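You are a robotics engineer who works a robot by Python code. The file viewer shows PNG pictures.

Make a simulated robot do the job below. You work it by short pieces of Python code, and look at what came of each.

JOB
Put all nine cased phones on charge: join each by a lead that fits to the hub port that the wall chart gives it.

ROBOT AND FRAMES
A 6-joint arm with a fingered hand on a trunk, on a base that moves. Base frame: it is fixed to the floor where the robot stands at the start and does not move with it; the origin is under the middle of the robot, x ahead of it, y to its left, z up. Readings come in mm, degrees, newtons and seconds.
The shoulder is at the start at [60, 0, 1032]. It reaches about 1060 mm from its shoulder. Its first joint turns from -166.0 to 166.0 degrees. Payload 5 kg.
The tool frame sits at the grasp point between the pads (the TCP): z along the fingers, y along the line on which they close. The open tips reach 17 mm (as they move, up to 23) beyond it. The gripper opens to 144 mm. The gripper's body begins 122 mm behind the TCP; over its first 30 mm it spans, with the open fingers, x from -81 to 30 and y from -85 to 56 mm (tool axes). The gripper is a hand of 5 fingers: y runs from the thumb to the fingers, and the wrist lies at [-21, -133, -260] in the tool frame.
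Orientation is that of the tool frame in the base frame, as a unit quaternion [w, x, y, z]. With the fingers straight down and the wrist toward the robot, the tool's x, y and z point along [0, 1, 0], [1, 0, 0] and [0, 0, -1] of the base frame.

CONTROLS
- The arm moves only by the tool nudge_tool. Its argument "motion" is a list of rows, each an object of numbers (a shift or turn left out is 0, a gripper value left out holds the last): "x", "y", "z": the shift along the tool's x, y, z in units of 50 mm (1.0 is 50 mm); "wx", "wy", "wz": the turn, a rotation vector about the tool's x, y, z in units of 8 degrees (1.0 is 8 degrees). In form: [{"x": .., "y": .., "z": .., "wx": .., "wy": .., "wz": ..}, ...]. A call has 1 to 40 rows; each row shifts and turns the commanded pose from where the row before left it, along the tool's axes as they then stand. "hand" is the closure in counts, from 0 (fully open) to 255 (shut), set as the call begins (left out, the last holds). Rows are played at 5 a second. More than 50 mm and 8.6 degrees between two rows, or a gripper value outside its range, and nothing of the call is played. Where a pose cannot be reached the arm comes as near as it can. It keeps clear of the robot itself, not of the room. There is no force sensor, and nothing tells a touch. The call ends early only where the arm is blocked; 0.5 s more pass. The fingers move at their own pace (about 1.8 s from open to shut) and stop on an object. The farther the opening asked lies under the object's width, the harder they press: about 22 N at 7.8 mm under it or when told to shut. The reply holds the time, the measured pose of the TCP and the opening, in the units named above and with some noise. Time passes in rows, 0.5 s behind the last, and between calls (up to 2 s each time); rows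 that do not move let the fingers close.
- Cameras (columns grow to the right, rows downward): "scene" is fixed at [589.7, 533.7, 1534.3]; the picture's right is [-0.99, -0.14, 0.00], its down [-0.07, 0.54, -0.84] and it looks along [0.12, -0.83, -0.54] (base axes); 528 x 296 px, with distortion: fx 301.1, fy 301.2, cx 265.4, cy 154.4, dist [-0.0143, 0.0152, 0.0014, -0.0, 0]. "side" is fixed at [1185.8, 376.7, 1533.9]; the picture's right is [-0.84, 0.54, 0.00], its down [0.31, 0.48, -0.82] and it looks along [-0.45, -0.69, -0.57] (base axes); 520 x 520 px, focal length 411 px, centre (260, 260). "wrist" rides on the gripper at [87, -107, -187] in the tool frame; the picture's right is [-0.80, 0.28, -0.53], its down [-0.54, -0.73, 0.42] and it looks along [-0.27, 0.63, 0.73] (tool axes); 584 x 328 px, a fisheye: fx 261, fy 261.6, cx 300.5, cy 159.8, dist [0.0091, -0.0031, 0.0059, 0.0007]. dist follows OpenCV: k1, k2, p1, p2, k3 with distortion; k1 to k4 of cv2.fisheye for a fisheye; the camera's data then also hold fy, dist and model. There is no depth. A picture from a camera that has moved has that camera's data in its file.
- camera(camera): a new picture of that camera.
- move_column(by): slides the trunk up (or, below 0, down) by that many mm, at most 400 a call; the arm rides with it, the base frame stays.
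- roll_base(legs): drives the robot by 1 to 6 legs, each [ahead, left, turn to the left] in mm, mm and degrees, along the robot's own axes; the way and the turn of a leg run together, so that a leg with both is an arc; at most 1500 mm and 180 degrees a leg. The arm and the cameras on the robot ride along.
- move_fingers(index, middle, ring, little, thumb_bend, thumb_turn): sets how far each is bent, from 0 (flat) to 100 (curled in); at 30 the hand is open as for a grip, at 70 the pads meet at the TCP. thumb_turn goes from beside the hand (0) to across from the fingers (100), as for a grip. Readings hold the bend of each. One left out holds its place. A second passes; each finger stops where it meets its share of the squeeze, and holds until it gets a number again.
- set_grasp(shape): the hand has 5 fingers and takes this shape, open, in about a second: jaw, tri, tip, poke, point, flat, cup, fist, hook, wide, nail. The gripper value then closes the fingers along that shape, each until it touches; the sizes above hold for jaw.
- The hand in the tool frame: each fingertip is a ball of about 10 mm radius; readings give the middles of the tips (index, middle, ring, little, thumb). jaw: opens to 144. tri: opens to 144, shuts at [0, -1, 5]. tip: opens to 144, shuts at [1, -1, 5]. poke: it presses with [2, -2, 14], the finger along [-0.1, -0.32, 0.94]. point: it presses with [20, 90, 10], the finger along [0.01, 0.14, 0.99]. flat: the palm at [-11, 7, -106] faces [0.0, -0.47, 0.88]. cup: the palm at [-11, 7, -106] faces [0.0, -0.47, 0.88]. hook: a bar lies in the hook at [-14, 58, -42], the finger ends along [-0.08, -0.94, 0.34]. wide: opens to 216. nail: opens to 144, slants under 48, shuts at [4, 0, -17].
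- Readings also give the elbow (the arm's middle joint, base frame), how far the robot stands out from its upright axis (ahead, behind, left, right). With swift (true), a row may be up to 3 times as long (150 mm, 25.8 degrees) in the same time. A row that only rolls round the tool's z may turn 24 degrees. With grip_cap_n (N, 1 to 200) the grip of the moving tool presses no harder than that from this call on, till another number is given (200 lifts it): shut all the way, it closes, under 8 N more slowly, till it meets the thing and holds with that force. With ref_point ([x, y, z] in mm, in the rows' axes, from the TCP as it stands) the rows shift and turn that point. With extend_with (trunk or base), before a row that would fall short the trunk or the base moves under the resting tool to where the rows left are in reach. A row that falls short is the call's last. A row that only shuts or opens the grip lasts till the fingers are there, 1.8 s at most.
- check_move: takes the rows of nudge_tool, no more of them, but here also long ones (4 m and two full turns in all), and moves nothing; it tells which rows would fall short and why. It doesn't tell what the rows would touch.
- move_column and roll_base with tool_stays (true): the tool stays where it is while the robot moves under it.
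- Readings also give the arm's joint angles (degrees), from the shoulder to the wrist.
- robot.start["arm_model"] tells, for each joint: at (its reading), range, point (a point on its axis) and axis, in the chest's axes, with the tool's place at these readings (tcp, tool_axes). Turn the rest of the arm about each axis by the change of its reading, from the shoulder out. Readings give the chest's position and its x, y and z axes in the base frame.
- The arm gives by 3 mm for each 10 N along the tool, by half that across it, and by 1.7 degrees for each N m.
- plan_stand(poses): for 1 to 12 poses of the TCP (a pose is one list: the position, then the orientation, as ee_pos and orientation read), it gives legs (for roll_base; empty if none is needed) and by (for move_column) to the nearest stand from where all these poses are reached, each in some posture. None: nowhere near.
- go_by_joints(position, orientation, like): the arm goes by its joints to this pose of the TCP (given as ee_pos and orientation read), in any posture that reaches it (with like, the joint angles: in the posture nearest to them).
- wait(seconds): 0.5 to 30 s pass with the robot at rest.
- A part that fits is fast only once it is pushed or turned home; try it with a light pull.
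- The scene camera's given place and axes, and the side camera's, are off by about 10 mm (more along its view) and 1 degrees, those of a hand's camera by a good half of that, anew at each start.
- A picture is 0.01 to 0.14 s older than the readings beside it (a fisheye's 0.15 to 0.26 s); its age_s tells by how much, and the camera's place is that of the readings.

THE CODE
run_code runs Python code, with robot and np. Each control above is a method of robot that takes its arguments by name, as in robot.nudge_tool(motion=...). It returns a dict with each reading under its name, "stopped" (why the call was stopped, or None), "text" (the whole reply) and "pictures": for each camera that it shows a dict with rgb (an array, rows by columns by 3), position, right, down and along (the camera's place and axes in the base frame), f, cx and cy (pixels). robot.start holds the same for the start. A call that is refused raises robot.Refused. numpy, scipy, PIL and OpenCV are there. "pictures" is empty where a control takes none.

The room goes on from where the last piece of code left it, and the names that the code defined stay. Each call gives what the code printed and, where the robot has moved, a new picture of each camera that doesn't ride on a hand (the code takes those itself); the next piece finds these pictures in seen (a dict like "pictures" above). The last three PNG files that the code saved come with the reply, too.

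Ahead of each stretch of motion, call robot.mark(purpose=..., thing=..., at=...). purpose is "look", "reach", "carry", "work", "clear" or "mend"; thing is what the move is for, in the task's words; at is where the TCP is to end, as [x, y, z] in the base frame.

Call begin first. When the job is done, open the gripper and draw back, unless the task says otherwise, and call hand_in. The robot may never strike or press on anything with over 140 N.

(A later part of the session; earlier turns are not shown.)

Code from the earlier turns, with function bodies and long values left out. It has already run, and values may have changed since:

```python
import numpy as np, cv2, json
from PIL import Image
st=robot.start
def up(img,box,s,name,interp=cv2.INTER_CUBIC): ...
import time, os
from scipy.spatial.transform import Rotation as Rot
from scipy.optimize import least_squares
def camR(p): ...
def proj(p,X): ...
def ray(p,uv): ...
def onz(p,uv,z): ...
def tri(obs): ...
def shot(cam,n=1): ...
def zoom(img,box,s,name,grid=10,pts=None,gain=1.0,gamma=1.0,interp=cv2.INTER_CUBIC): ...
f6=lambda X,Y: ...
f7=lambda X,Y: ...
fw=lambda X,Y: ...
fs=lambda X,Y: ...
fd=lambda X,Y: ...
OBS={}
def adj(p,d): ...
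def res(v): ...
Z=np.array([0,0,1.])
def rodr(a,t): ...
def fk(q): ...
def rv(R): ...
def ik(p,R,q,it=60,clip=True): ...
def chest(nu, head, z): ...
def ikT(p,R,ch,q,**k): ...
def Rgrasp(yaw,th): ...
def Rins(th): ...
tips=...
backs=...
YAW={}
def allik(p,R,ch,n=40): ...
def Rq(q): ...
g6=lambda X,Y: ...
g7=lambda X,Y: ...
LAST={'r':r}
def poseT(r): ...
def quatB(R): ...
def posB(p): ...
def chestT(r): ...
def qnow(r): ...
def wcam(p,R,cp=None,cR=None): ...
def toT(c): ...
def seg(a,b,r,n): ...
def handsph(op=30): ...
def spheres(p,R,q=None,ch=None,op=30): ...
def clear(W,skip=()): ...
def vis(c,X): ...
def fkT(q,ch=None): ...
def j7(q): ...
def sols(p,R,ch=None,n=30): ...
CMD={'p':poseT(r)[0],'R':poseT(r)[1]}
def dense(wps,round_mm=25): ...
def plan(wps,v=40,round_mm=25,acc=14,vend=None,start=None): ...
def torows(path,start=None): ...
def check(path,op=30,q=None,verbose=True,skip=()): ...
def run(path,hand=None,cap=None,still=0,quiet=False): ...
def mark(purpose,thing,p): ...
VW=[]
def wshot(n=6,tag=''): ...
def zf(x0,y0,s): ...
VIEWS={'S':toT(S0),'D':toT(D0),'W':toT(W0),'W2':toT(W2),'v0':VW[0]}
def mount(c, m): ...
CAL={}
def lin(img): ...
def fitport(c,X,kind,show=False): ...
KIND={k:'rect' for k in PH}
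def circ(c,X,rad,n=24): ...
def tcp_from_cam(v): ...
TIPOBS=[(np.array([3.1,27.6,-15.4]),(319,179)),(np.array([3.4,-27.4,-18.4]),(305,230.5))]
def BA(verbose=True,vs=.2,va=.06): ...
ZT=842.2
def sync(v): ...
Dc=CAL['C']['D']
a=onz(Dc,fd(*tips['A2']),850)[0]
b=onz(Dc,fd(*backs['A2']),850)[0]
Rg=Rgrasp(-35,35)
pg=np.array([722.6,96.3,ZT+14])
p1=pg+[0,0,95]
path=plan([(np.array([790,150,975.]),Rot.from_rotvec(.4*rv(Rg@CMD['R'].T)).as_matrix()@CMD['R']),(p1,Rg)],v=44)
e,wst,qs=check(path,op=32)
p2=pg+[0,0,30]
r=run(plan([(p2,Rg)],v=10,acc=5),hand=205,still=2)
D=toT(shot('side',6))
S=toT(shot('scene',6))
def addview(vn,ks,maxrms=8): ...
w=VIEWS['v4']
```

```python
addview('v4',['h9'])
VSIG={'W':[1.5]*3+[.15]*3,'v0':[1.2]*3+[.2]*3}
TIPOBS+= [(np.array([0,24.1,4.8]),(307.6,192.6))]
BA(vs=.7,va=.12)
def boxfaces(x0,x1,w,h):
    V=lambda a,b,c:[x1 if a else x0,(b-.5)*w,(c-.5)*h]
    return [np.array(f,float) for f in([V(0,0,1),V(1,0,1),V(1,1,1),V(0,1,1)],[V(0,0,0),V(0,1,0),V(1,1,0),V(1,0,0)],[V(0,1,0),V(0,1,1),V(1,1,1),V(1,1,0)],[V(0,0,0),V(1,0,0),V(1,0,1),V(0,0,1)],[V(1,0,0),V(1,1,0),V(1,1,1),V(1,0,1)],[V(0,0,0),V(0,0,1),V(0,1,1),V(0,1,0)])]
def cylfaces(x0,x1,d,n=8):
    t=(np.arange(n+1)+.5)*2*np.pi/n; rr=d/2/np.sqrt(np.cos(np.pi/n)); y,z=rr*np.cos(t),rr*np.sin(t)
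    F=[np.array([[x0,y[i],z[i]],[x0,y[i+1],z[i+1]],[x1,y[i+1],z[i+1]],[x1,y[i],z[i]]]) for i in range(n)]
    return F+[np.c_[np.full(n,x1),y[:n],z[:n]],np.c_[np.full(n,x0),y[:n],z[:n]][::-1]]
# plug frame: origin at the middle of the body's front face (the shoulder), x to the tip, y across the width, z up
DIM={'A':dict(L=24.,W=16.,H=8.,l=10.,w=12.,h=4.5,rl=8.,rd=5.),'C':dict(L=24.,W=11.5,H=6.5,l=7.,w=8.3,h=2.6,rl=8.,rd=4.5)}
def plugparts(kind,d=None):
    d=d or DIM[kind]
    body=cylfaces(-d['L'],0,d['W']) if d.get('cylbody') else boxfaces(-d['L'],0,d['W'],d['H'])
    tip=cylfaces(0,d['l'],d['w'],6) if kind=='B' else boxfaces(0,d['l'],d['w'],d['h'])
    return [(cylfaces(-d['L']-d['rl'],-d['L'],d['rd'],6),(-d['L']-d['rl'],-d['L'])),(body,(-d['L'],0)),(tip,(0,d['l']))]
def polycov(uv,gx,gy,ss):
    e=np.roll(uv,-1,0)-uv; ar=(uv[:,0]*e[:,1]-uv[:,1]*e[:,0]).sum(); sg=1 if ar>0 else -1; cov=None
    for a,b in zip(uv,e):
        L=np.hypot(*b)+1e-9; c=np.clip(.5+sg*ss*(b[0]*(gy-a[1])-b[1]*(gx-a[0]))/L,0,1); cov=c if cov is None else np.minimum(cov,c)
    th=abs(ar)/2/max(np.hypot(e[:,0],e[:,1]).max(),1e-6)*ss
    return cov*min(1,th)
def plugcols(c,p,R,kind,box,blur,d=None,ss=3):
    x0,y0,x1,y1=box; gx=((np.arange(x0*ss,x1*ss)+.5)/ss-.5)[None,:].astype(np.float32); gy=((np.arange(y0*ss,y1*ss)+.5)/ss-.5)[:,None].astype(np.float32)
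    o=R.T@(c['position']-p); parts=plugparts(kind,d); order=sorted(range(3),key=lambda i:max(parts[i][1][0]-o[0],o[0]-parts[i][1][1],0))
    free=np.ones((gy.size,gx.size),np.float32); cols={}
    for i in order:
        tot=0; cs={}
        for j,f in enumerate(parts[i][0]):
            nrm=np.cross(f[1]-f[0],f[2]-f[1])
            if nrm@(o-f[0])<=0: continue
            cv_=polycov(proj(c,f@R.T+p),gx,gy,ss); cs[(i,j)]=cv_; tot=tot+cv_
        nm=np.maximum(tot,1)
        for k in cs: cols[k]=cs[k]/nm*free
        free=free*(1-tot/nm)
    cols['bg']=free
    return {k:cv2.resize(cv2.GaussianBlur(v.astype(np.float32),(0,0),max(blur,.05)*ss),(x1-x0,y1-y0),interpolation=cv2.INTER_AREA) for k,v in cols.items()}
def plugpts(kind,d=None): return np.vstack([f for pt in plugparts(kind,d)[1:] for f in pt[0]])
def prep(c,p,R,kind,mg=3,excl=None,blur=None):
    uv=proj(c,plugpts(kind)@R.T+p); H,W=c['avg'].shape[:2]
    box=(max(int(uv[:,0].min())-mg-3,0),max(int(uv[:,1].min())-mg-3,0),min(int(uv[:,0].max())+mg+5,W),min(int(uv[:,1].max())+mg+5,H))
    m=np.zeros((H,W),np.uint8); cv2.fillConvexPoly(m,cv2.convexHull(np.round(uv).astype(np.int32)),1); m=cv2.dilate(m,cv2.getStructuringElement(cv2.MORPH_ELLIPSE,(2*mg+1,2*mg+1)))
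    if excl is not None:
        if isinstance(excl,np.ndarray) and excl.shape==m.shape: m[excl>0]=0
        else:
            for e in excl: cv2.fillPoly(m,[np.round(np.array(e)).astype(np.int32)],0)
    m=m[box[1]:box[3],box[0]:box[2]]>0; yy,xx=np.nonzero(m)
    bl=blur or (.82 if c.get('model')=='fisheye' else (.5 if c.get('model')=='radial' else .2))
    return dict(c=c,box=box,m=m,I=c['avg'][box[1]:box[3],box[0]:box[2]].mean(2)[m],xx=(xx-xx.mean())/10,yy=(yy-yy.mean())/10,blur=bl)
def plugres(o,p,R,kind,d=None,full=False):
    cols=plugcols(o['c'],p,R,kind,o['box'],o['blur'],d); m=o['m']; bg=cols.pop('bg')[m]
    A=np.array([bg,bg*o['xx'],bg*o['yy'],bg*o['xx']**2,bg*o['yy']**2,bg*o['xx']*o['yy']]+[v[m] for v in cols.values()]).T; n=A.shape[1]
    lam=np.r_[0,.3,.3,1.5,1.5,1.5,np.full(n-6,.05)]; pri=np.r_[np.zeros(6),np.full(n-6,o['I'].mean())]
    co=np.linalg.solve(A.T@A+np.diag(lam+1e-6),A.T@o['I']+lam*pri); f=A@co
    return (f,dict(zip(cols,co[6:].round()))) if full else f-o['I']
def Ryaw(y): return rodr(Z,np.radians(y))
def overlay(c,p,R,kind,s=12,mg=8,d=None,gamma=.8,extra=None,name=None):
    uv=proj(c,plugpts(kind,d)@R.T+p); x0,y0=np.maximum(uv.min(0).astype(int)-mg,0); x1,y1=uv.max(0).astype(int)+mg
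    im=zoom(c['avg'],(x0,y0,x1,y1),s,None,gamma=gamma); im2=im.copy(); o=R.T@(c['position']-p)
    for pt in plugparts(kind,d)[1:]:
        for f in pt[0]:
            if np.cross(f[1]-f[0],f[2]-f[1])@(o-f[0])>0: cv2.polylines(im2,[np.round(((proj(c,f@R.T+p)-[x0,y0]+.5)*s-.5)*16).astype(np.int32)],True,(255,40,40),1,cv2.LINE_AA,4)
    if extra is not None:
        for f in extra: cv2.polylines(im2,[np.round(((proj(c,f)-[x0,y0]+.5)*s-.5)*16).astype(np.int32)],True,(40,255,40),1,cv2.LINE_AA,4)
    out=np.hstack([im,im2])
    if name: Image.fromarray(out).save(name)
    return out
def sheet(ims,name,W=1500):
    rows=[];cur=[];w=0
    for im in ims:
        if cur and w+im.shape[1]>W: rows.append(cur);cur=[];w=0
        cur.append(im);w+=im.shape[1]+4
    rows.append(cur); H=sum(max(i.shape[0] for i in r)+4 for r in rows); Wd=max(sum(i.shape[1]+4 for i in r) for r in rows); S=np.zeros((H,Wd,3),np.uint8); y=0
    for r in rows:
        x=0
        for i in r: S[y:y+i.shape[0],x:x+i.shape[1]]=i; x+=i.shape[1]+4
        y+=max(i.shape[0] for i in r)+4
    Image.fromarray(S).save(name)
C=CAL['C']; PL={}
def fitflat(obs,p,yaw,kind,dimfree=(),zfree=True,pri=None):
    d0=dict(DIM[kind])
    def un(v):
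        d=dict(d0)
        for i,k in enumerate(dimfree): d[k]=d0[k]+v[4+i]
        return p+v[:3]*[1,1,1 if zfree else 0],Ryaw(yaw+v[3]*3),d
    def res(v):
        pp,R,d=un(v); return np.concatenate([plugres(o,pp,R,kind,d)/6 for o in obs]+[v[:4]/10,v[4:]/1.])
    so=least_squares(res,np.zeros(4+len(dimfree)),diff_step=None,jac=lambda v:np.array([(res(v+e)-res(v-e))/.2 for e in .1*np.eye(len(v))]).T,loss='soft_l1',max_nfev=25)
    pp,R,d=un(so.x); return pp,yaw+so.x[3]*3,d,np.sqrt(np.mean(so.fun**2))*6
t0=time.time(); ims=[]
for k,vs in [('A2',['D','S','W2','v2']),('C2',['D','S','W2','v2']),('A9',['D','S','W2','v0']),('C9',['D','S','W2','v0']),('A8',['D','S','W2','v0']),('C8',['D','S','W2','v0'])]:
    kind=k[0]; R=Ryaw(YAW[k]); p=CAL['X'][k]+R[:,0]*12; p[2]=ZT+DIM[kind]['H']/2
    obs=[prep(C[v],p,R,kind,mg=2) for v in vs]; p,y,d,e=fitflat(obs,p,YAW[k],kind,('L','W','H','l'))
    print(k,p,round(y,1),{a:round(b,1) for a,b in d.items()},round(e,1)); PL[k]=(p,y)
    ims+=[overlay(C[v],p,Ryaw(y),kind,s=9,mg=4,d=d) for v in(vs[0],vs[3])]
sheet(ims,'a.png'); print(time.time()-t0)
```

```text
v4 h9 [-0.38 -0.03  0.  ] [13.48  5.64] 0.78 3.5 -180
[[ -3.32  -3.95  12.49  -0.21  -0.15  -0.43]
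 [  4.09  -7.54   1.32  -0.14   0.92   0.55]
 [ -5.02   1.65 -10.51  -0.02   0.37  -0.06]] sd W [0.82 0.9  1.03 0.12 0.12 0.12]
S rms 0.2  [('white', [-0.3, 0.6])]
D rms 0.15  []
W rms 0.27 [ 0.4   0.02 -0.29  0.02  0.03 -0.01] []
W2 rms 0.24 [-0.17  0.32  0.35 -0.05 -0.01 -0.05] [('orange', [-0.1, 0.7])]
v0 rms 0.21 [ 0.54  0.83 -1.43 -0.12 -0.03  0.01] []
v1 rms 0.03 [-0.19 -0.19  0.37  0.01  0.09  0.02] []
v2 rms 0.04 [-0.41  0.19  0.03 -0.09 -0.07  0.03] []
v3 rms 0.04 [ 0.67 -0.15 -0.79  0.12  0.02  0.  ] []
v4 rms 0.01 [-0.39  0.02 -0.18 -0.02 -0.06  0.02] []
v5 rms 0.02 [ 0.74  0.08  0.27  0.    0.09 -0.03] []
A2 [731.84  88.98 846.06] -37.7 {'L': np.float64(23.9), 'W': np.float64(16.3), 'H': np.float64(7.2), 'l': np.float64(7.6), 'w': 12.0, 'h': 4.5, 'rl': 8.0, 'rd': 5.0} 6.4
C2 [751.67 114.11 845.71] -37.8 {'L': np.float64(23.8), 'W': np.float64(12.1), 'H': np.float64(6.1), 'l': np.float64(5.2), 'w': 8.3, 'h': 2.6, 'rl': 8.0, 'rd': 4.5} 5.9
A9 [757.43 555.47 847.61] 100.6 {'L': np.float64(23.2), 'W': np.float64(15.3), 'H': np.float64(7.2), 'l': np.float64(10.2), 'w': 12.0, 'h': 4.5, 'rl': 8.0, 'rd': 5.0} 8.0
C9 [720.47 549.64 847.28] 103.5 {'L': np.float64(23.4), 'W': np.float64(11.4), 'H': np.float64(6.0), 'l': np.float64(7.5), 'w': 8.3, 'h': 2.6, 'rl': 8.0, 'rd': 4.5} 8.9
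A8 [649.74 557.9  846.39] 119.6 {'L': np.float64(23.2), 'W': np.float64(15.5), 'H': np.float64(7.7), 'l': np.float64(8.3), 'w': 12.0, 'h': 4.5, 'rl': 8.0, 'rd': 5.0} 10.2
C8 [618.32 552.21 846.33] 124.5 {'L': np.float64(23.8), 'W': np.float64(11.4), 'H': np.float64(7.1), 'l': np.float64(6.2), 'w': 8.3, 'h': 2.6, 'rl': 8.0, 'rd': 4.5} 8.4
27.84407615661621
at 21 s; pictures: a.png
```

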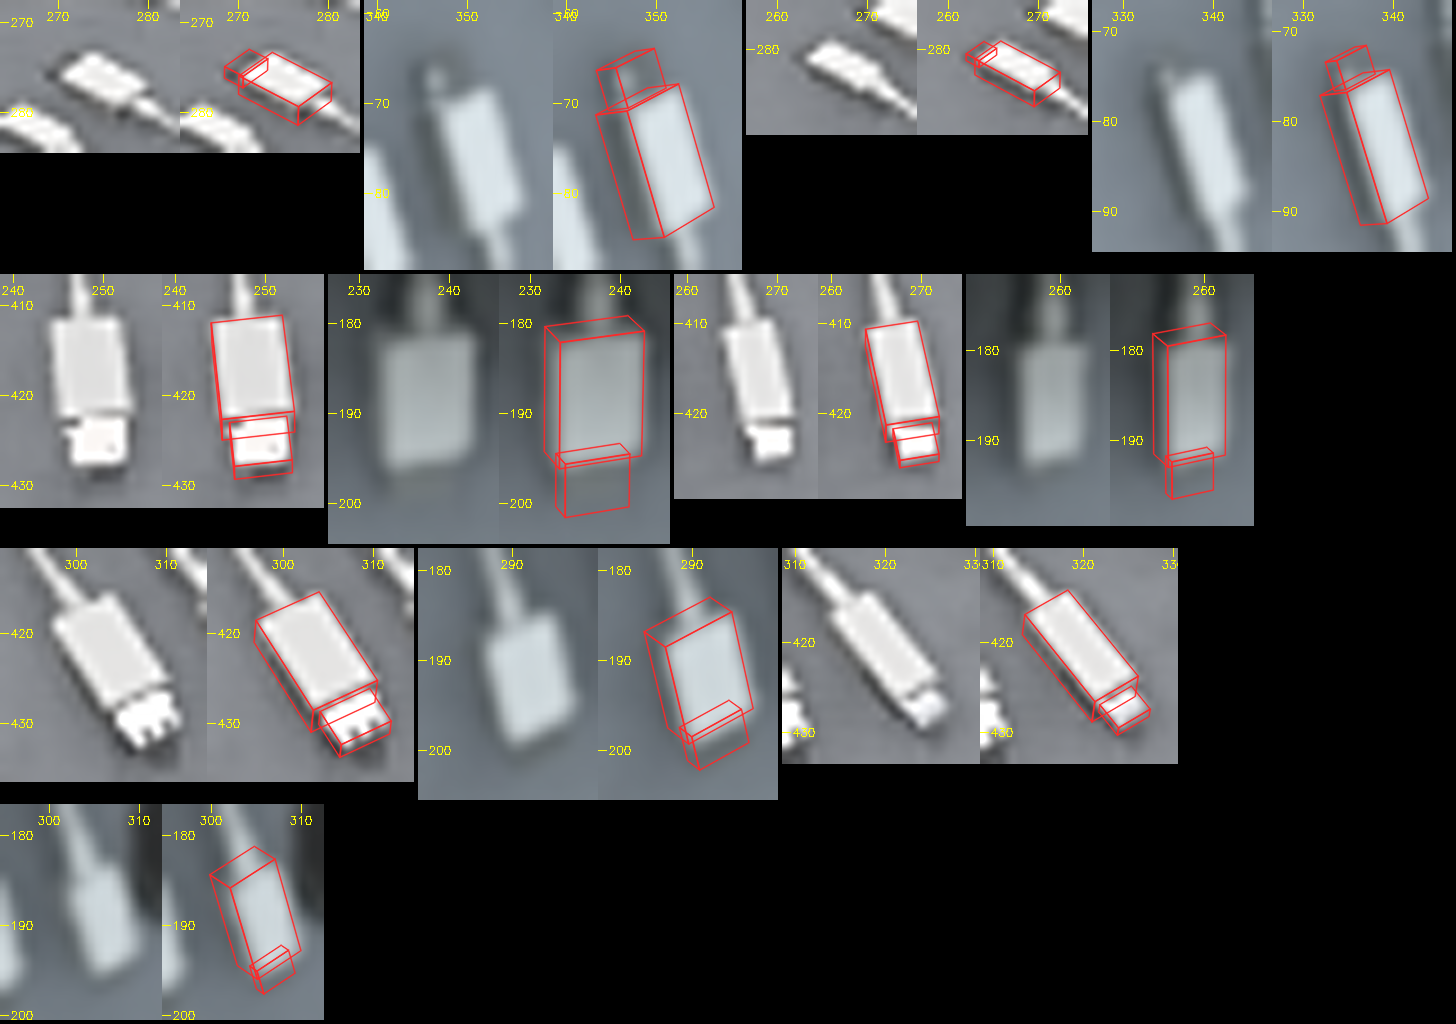

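```python
DIM['A'].update(L=23.8,W=16.,H=7.8,l=10.); DIM['C'].update(L=23.8,W=11.8,H=6.5,l=7.)
def truemount():
    ct=mount(wcam(np.zeros(3),np.eye(3)),CAL['W']); return ct
def tcp_true(c):
    ct=truemount(); R=camR(c).T@camR(ct); R=Rot.from_matrix(R).as_matrix(); return c['position']-R@ct['position'],R
for vn in ['v0','v1','v2','v3','v4','v5']:
    p,R=tcp_true(CAL['C'][vn]); v=VIEWS[vn]; print(vn,p-v['cmd'][0],np.degrees(rv(R@v['cmd'][1].T)))
ims=[]
for vn in['v4','v5']:
    for k in['A2','C2']: ims.append(overlay(CAL['C'][vn],PL[k][0],Ryaw(PL[k][1]),k[0],s=9,mg=6))
sheet(ims,'a.png')
```

```text
v0 [-0.24  0.27  2.73] [-0.17 -0.1   0.04]
v1 [ 0.01 -0.66  2.71] [-0.16  0.08  0.15]
v2 [-0.1  -0.3   2.46] [ 0.02 -0.07  0.14]
v3 [-0.75  0.16  2.2 ] [-0.18  0.04  0.29]
v4 [0.47 0.11 1.31] [ 0.05 -0.06 -0.17]
v5 [ 0.81 -0.07  0.54] [ 0.06  0.01 -0.28]
at 21 s; pictures: a.png
```

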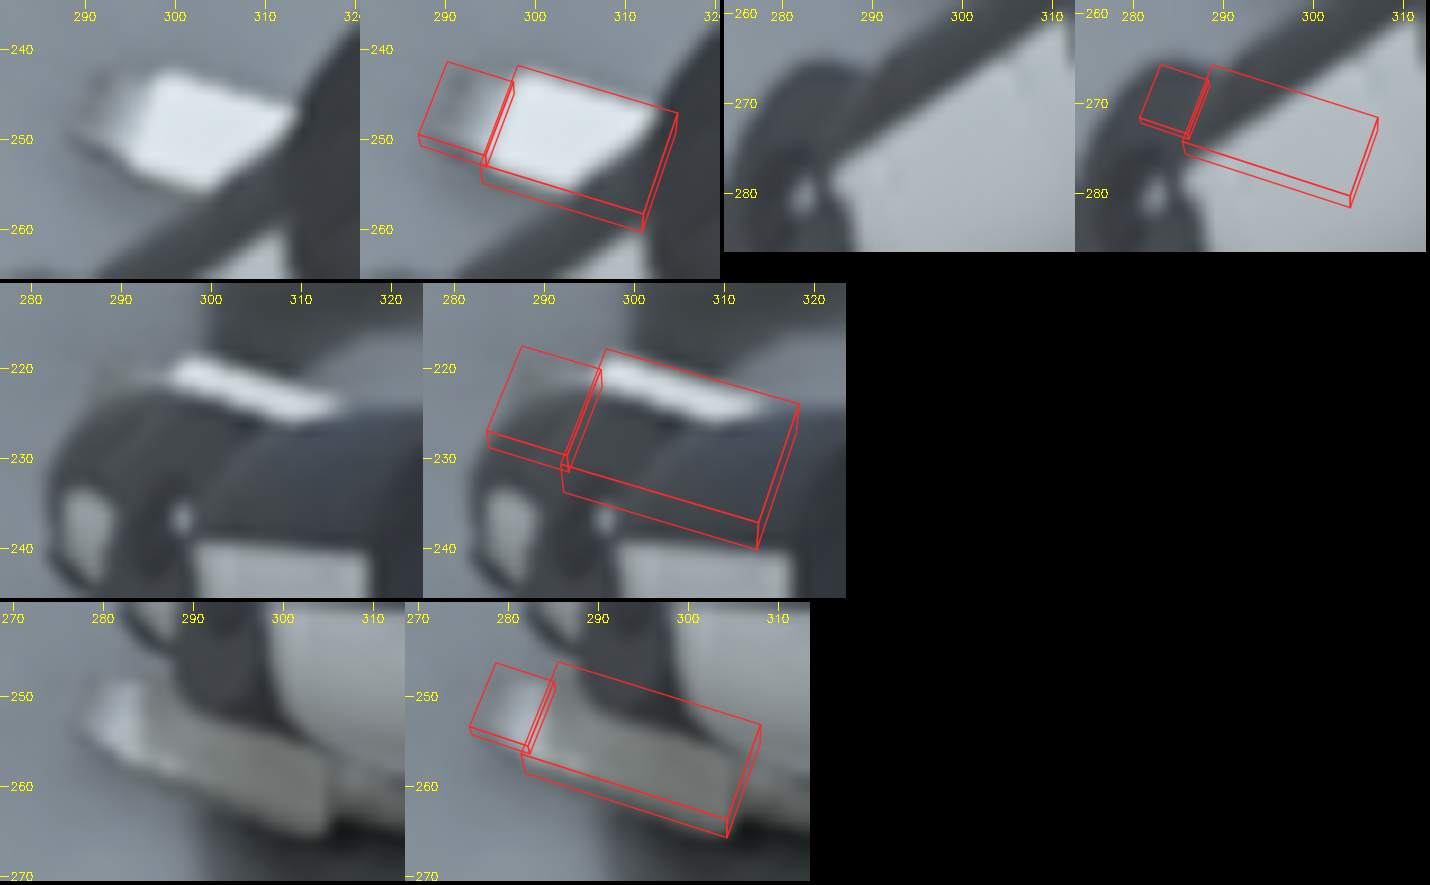

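```python
CMD['p'],CMD['R']=tcp_true(CAL['C']['v5'])
PIN=np.array([0.2,-1.,4.3])
def graspose(ps,yaw,th=35,back=14,h=9.4,dy=0):
    R=Rgrasp(yaw,th); g=np.array(ps,float)-Ryaw(yaw)[:,0]*back; g[2]=ZT+h
    return g-R@PIN+R[:,1]*dy,R
ps,yw=PL['A2']
wps=[graspose(ps,yw,h=22,dy=7.5),graspose(ps,yw,h=12.8,dy=7.5)]
path=plan(wps,v=10,acc=5,round_mm=3,vend=3)
path+=plan([graspose(ps,yw,h=12.6,dy=-1.8)],v=5,acc=4,start=path[-1]); path+=plan([graspose(ps,yw,h=9.2)],v=2,acc=2,start=path[-1])
check(path); mark('reach','white lead, wide plug',path[-1][0])
r=run(path,still=1); print(r['fingertips'])
w=wshot(8,'A2down'); D=toT(shot('side',6))
zoom(w['avg'],(255,165,355,275),9,'a.png',gamma=.7)
zoom(D['avg'],(250,245,320,305),12,'b.png',gamma=.7)
```

```text
rows 10 ikerr 0.0 qend [ 22.  19. 123. -75.  80. 166.] qmin [ 21.  15. 122. -75.  80. 162.] qmax [ 22.  19. 124. -74.  81. 166.] dq [0. 1. 1. 0. 1. 1.]
  clear {'table': (-2.5, 0, 9)}
t 23.8 at [718.44  99.92 858.2 ] err [0.37 1.57 3.39] rot [ 0.2  -0.4   0.17] w 28.4 tips [-0.2, 22.9, 5.6] [0.8, -24.4, 3.8] q [ 21.  18. 123. -74.  80. 167.] cz 1030.5
[[-0.2, 22.9, 5.6], [-12.0, -5.7, -67.0], [-34.8, -10.0, -79.4], [-50.5, -10.6, -88.5], [0.8, -24.4, 3.8]]
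at 24 s; pictures: scene, side, a.png, b.png
```

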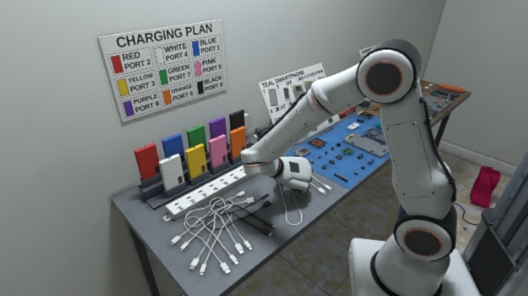

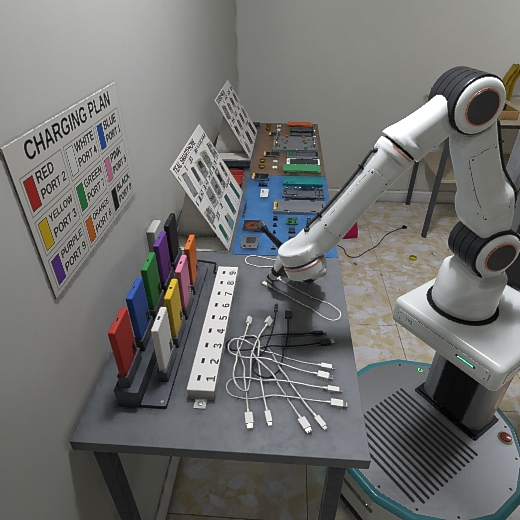

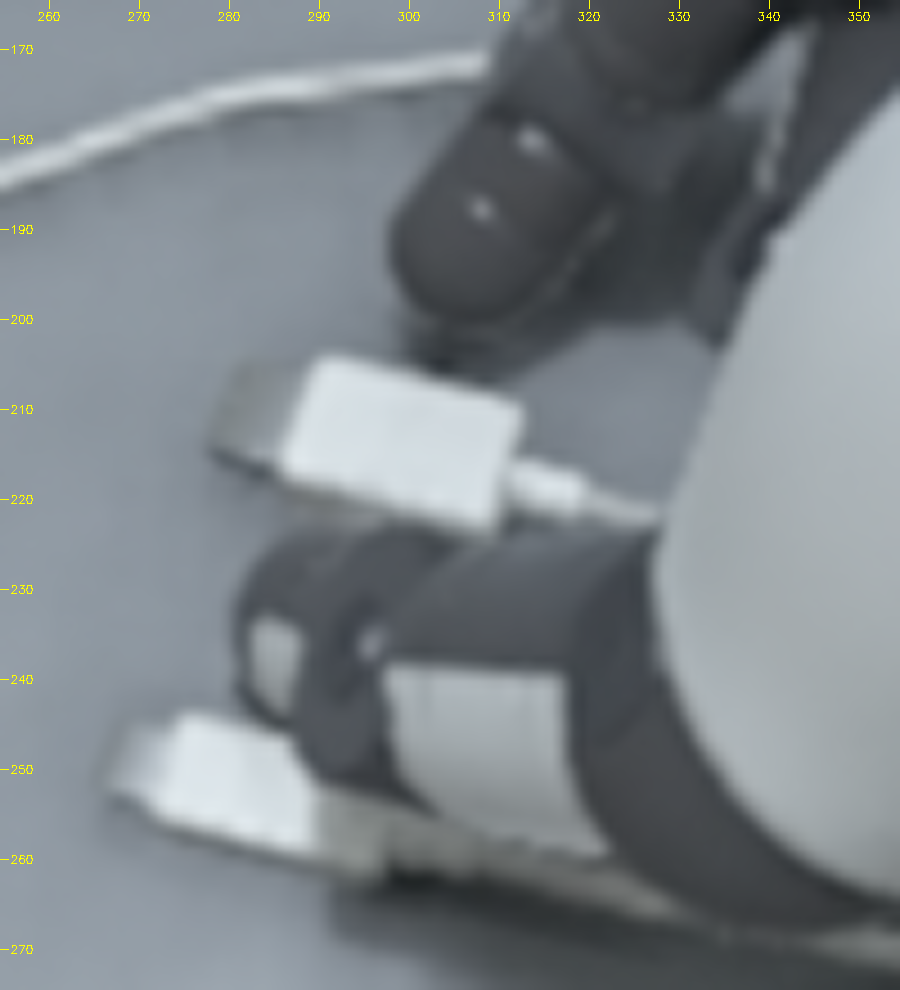

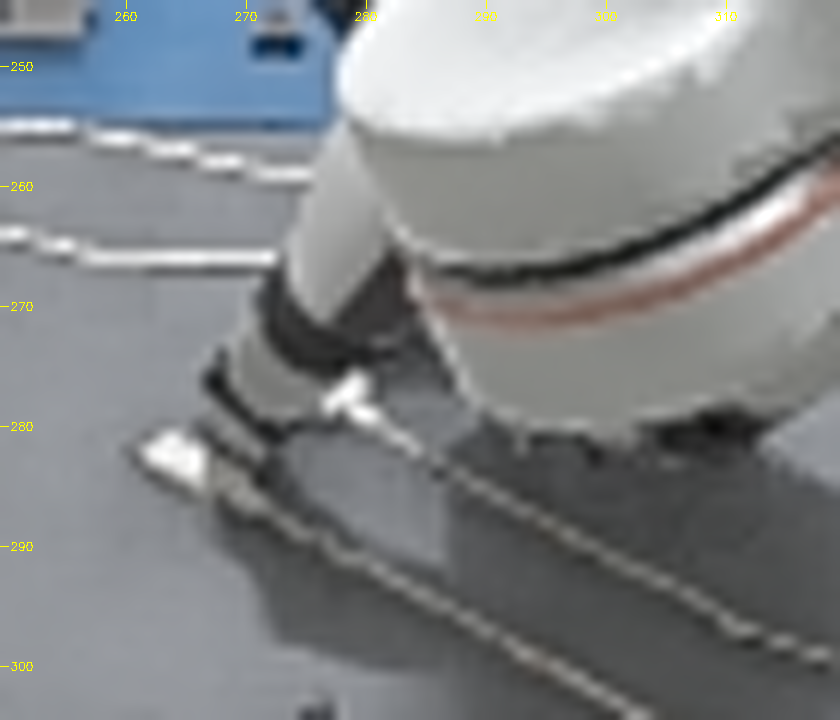

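```python
CT=truemount()
def handcam(w):
    c=dict(CT); c['avg']=w['avg']; return c
def Rplug(th):
    c,s=np.cos(np.radians(th)),np.sin(np.radians(th)); x=np.array([c,0,s]); z=np.array([s,0,-c]); return np.c_[x,np.cross(z,x),z]
def fit6(obs,p,R,kind,sp=(3,3,3),sr=(5,5,5),pivot=14,extra=None,sig=6,d=None):
    # shifts and turns in the plug's own axes, about the pinch point
    sp=np.array(sp,float); sr=np.array(sr,float); pv=np.array([-pivot,0,0.])
    def un(v):
        R2=R@Rot.from_rotvec(np.radians(v[3:6]*3)).as_matrix(); return p+R@pv+R@v[:3]-R2@pv,R2
    def res(v):
        pp,R2=un(v); r=[plugres(o,pp,R2,kind,d)/sig for o in obs]+[v[:3]/sp*3,v[3:6]*3/sr*3]
        if extra: r.append(extra(pp,R2))
        return np.concatenate(r)
    so=least_squares(res,np.zeros(6),jac=lambda v:np.array([(res(v+e)-res(v-e))/.2 for e in .1*np.eye(6)]).T,loss='soft_l1',max_nfev=25)
    pp,R2=un(so.x); cov=np.linalg.inv(so.jac.T@so.jac)*9
    return pp,R2,dict(v=so.x*[1,1,1,3,3,3],sd=np.sqrt(np.diag(cov))*[1,1,1,3,3,3],rms=np.sqrt(np.mean(so.fun**2))*sig)
wd=VW[-1]; p,R=tcp_true(mount(wd,CAL['W'])); print(p-CMD['p'],np.degrees(rv(R@CMD['R'].T)))
ph=R.T@(PL['A2'][0]-p); Rh=R.T@Ryaw(PL['A2'][1]); print(ph)
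c=handcam(wd); o=prep(c,ph,Rh,'A',mg=2)
ph1,Rh1,i=fit6([o],ph,Rh,'A',sp=(3,3,1),sr=(.5,.5,5)); print(ph1,i)
im1=overlay(c,ph1,Rh1,'A',s=12)
mark('reach','white lead, wide plug',CMD['p'])
r=run([],hand=255,cap=14,still=3); print(r['fingertips'],r['bend'])
w=wshot(8,'A2shut'); c=handcam(w); o=prep(c,ph1,Rh1,'A',mg=2)
ph2,Rh2,i=fit6([o],ph1,Rh1,'A',sp=(3,3,1),sr=(3,3,5)); print(ph2,i)
sheet([im1,overlay(c,ph2,Rh2,'A',s=12)],'a.png'); zoom(w['avg'],(255,165,355,275),9,'b.png',gamma=.7)
```

```text
[-0.07 -0.3   2.43] [ 0.06 -0.27  0.17]
[ 7.05 -1.19 18.66]
[ 5.27  2.1  23.52] {'v': array([ 1.36, -3.07, -5.01,  1.52, -0.  , -0.78]), 'sd': array([0.43, 1.08, 1.95, 1.2 , 0.48, 0.5 ]), 'rms': np.float64(9.314239490321373)}
t 25.3 at [718.34 100.22 857.9 ] err [0.27 1.87 3.09] rot [ 0.13 -0.29  0.03] w 12.9 tips [3.1, 8.7, 2.7] [3.2, -10.2, 2.1] q [ 21.  18. 123. -75.  80. 166.] cz 1030.5
[[3.1, 8.7, 2.7], [-12.1, -4.4, -79.8], [-35.1, -6.6, -90.8], [-51.7, -9.1, -98.0], [3.2, -10.2, 2.1]] [71.0, 99.0, 100.0, 100.0, 67.0, 100.0]
[-0.91  6.31 24.43] {'v': array([ -3.25,  -0.78,   0.17,  13.49,  16.54, -17.33]), 'sd': array([0.44, 0.76, 1.15, 4.2 , 2.48, 2.05]), 'rms': np.float64(17.038806660641622)}
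at 25 s; pictures: scene, side, a.png, b.png
```

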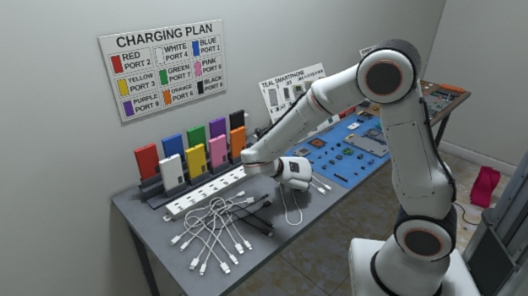

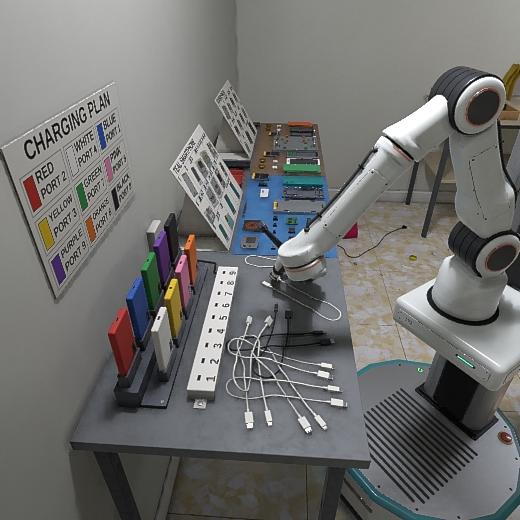

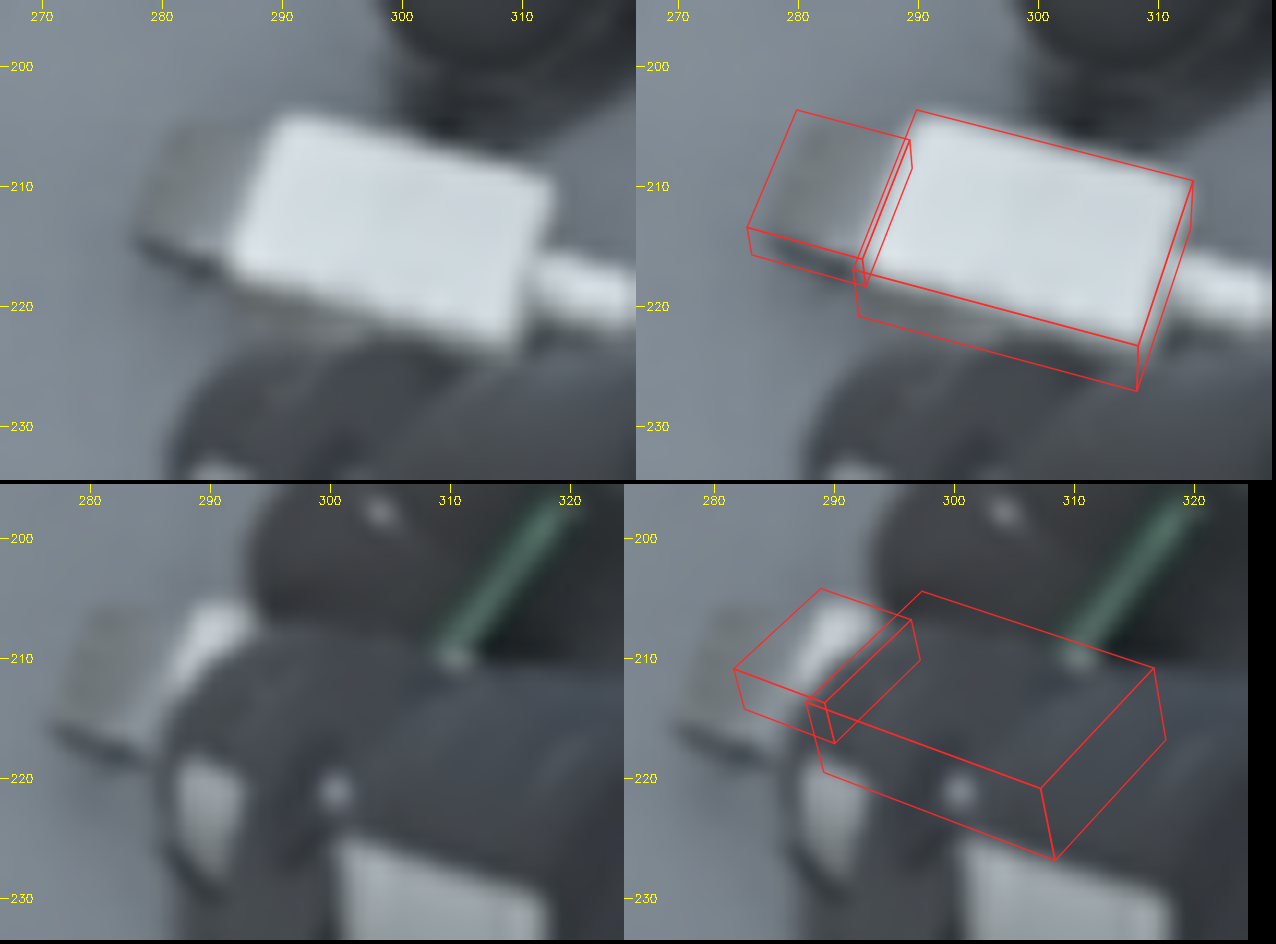

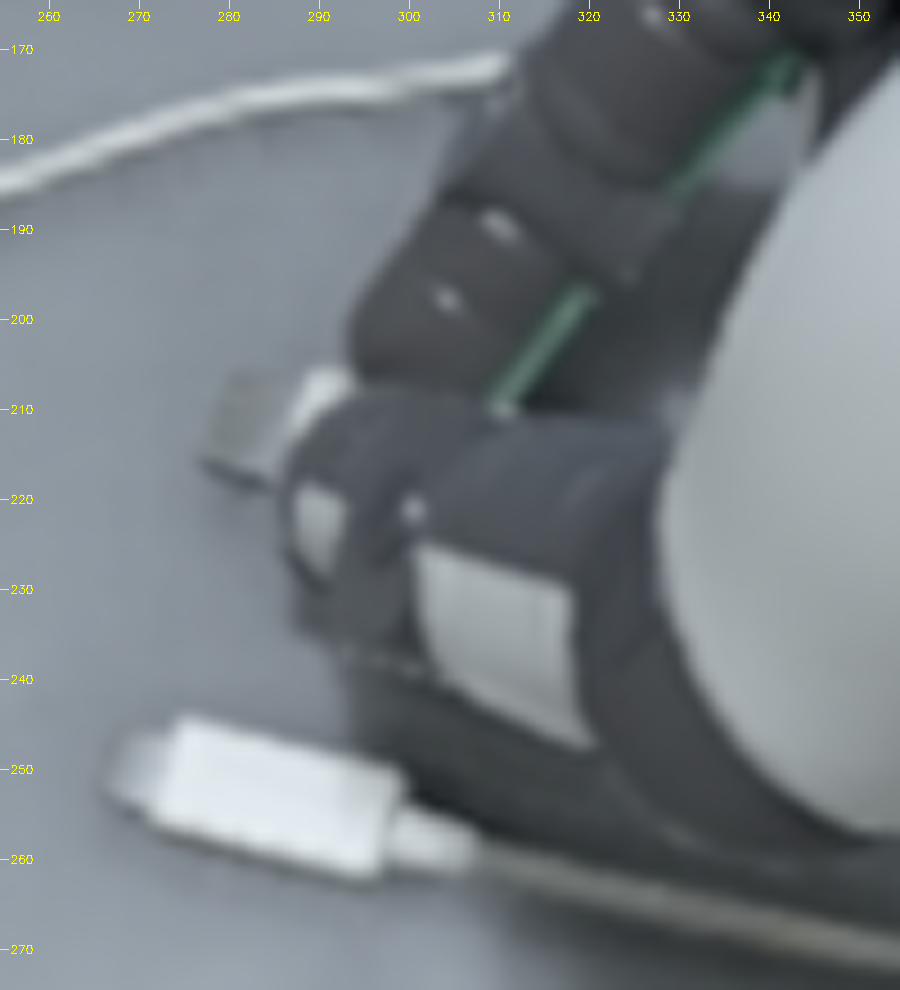

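```python
Dc=CAL['C']['D']; Sc=CAL['C']['S']
def intool(c,p,R):
    q=dict(c); q['position']=R.T@(c['position']-p)
    for k in('right','down','along'): q[k]=R.T@c[k]
    return q
pS,RS=poseT(st)
cD1=intool(Dc,pS,RS); cS1=intool(Sc,pS,RS); cD2=intool(Dc,*tcp_true(CAL['C']['v0'])); cD3=intool(Dc,*tcp_true(CAL['C']['v3']))
z2=zf(100,150,4); z3=zf(190,200,11)
for nm,ob in [('lPIP',[(cD1,g6(170,462)),(cD2,z2(728,580)),(cD3,z3(690,478))]),('rPIP',[(cD1,g6(182,507)),(cD2,z2(705,622)),(cD3,z3(645,545))]),('mPIP',[(cD1,g6(203,535)),(cD3,z3(585,578)),(cS1,g7(208,385))]),('lMCP',[(cD2,z2(722,465)),(cD3,z3(690,255))]),('thIP',[(cD2,z2(478,678)),(cD3,z3(200,668))])]:
    X,e=tri(ob); print(nm,X,np.array(e).round(1).tolist(),'down at 35:',round(X[2]*.819-X[0]*.574,1))
w=VW[-2]; p,R=tcp_true(mount(w,CAL['W'])); print('TCP',p)
Dn=toT(shot('side',6)); Sn=toT(shot('scene',6))
zoom(Dn['avg'],(250,245,330,305),12,'a.png',gamma=.6)
zoom(Sn['avg'],(265,150,325,205),15,'b.png',gamma=.6)
sheet([zoom(v['avg'],(275,180,330,260),9,None,gamma=.7) for v in VW[-3:]],'c.png',1600)
```

```text
lPIP [-64.87  33.08 -64.31] [[0.6, 0.4], [-0.2, 0.6], [0.8, -0.8]] down at 35: -15.4
rPIP [-49.59  37.21 -48.03] [[0.8, 0.7], [-0.2, -0.3], [1.0, -0.4]] down at 35: -10.9
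mPIP [-25.52  46.9  -40.71] [[0.8, 1.1], [1.0, -0.8], [0.2, -0.2]] down at 35: -18.7
lMCP [ -81.87    6.29 -112.15] [[0.5, 0.2], [-0.4, -0.1]] down at 35: -44.9
thIP [  8.82 -51.03 -25.62] [[-0.9, -0.0], [0.6, -0.0]] down at 35: -26.0
TCP [717.99  98.05 857.24]
at 25 s; pictures: a.png, b.png, c.png
```

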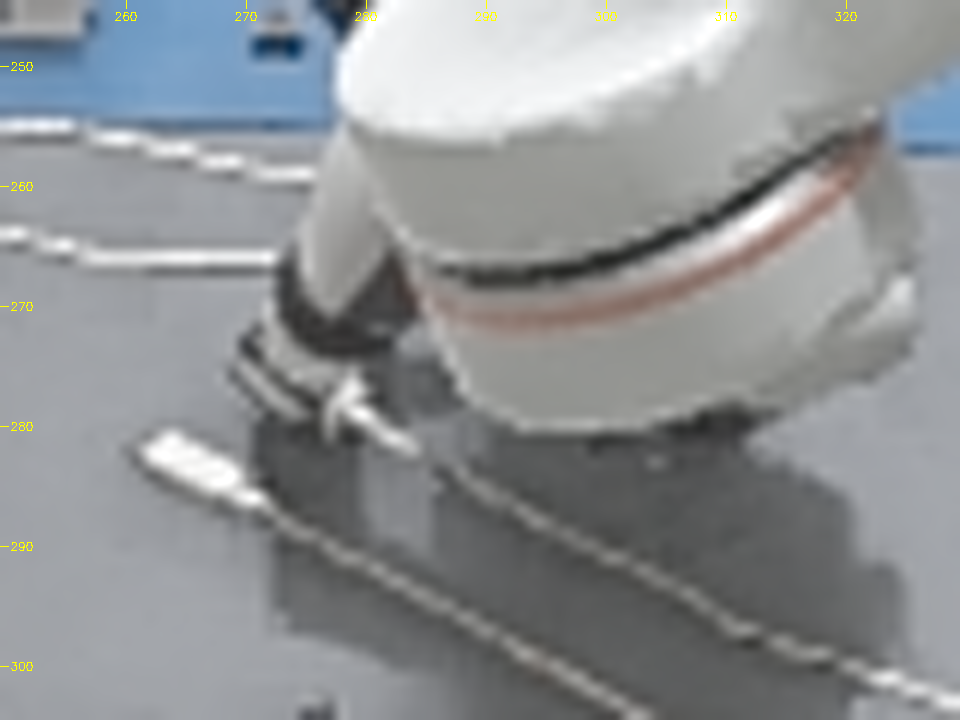

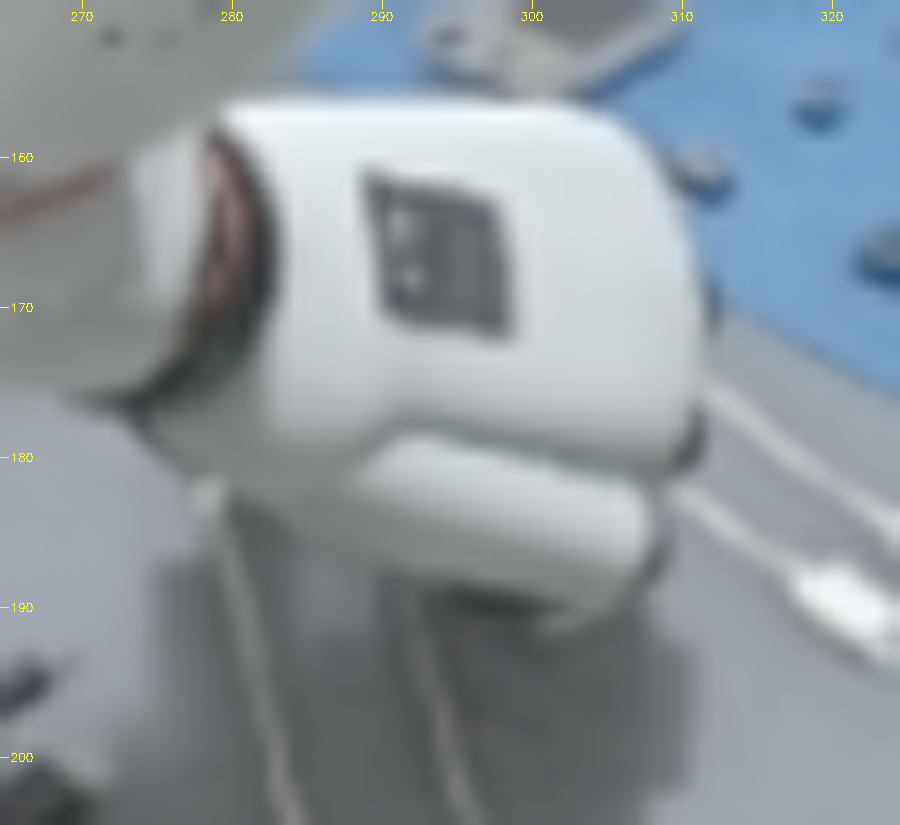

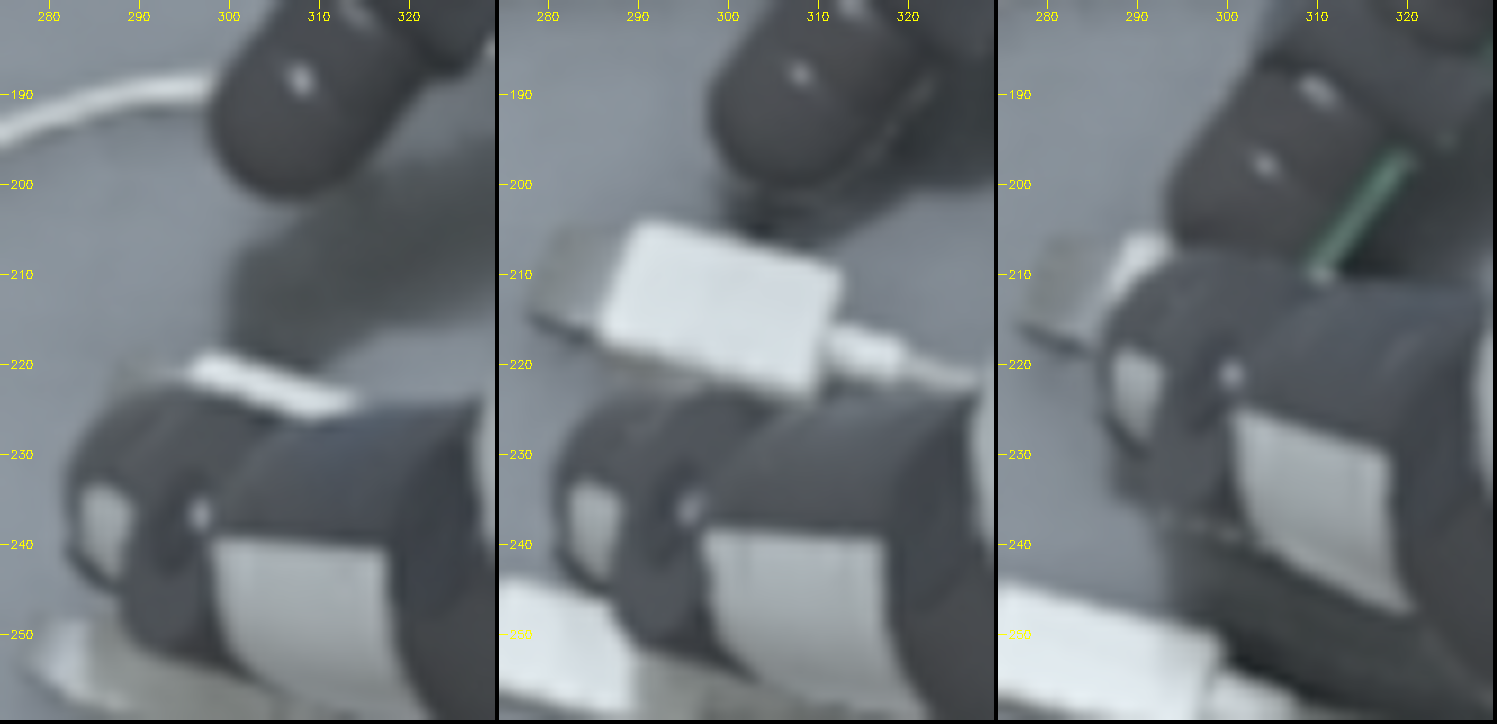

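```python
mark('mend','white lead, wide plug (make room, regrip with the nails)',CMD['p']+[0,0,2])
R0=CMD['R']; p0=CMD['p'].copy()
r=run([(p0+[0,0,2.],R0),(p0+[0,0,2.5]-R0[:,1]*2,R0),(p0+[0,0,2.5]-R0[:,1]*6,R0),(p0+[0,0,2.5]-R0[:,1]*10,R0)],hand=135,still=1)
w=wshot(6,'spread'); print(r['fingertips'])
zoom(w['avg'],(220,130,400,328),5,'a.png',gamma=.7)
```

```text
t 26.8 at [723.22 106.84 856.  ] err [-0.96  0.58 -1.31] rot [ 0.02 -0.18 -0.01] w 56.0 tips [0.4, 33.0, 3.9] [1.7, -30.6, 2.2] q [ 21.  20. 121. -74.  81. 166.] cz 1030.4
[[0.4, 33.0, 3.9], [-13.0, -4.5, -71.0], [-36.2, -10.4, -83.2], [-50.2, -10.4, -90.8], [1.7, -30.6, 2.2]]
at 27 s; pictures: scene, side, a.png
```

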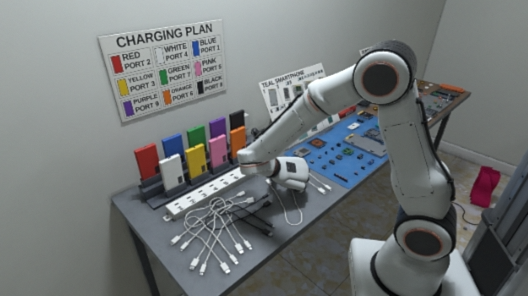

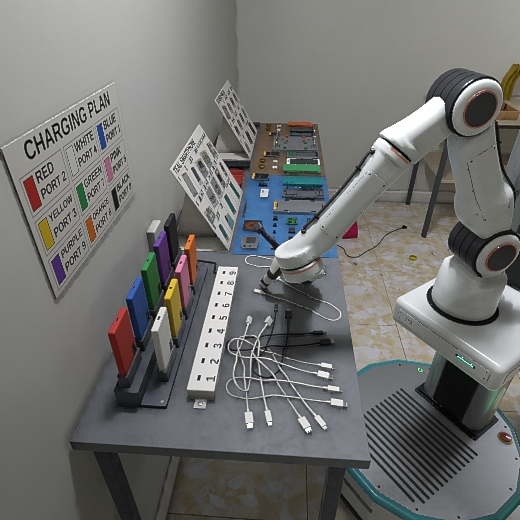

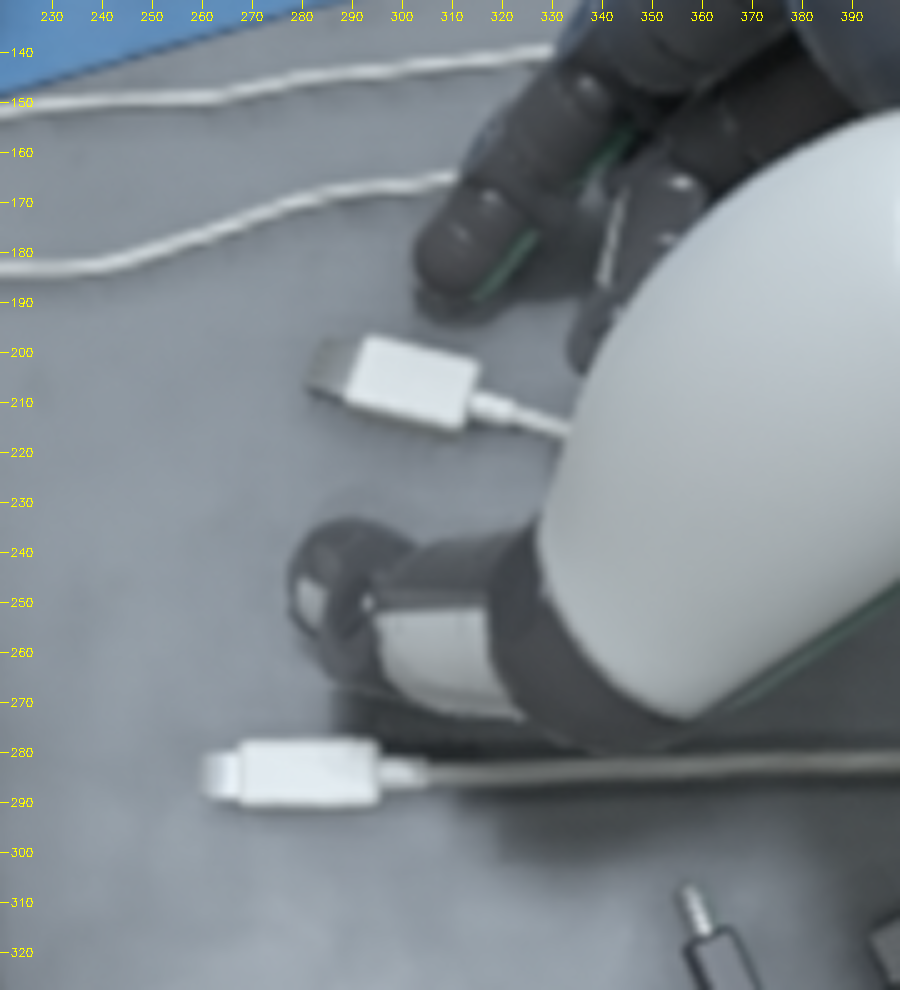

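```python
PINN=np.array([3.2,0.,-17.])
def gpose(ps,yaw,th=25,back=15,h=10.4,dy=0):
    R=Rgrasp(yaw,th); g=np.array(ps,float)-Ryaw(yaw)[:,0]*back; g[2]=ZT+h
    return g-R@PINN+R[:,1]*dy,R
ps,yw=PL['A2']
wp=gpose(ps,yw,h=62)
path=plan([(CMD['p']+[0,0,22],CMD['R']),wp],v=20,acc=8,round_mm=8); check(path)
mark('mend','white lead, wide plug (regrip with the nails)',gpose(ps,yw)[0])
r=run(path)
r=robot.set_grasp(shape='nail'); LAST['r']=r
D=toT(shot('side',6))
path=plan([gpose(ps,yw,h=56),gpose(ps,yw,h=23)],v=6,acc=2,round_mm=3); check(path)
r=run(path,hand=204,still=1); print(r['fingertips'],r['bend'])
w=wshot(8,'A2hoverN'); zoom(w['avg'],(240,140,380,310),6,'a.png',gamma=.7)
Dn=toT(shot('side',6)); zoom(Dn['avg'],(245,245,325,305),12,'b.png',gamma=.6)
```

```text
rows 6 ikerr 0.0 qend [ 26.  16. 116. -68.  85. 146.] qmin [ 21.  16. 116. -74.  82. 146.] qmax [ 26.  19. 121. -68.  85. 164.] dq [1. 2. 1. 2. 1. 5.]
  clear {'table': (7.0, 0, 0), 'hub': (67.5, 13, 0)}
t 28.7 at [721.85  95.61 885.5 ] err [-1.5   0.09 -1.94] rot [-0.06 -0.24  0.21] w 68.9 tips [0.4, 43.4, 6.6] [0.0, -45.6, 3.6] q [ 26.  16. 117. -68.  85. 146.] cz 1030.5
rows 9 ikerr 0.0 qend [ 26.  20. 117. -67.  81. 151.] qmin [ 26.  16. 116. -68.  81. 146.] qmax [ 26.  20. 117. -67.  85. 151.] dq [0. 1. 0. 0. 1. 1.]
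  clear {'table': (-9.3, 0, 8), 'hub': (63.2, 13, 8)}
t 32.2 at [723.02  95.24 846.4 ] err [-0.34 -0.28 -2.04] rot [-0.2  -0.24  0.28] w 31.4 tips [3.4, 23.5, -15.5] [3.4, -26.2, -18.0] q [ 26.  20. 118. -68.  80. 152.] cz 1030.5
[[3.4, 23.5, -15.5], [-12.4, -5.3, -68.3], [-35.3, -9.7, -79.2], [-51.5, -12.3, -88.3], [3.4, -26.2, -18.0]] [72.0, 93.0, 95.0, 96.0, 48.0, 100.0]
at 32 s; pictures: scene, side, a.png, b.png
```

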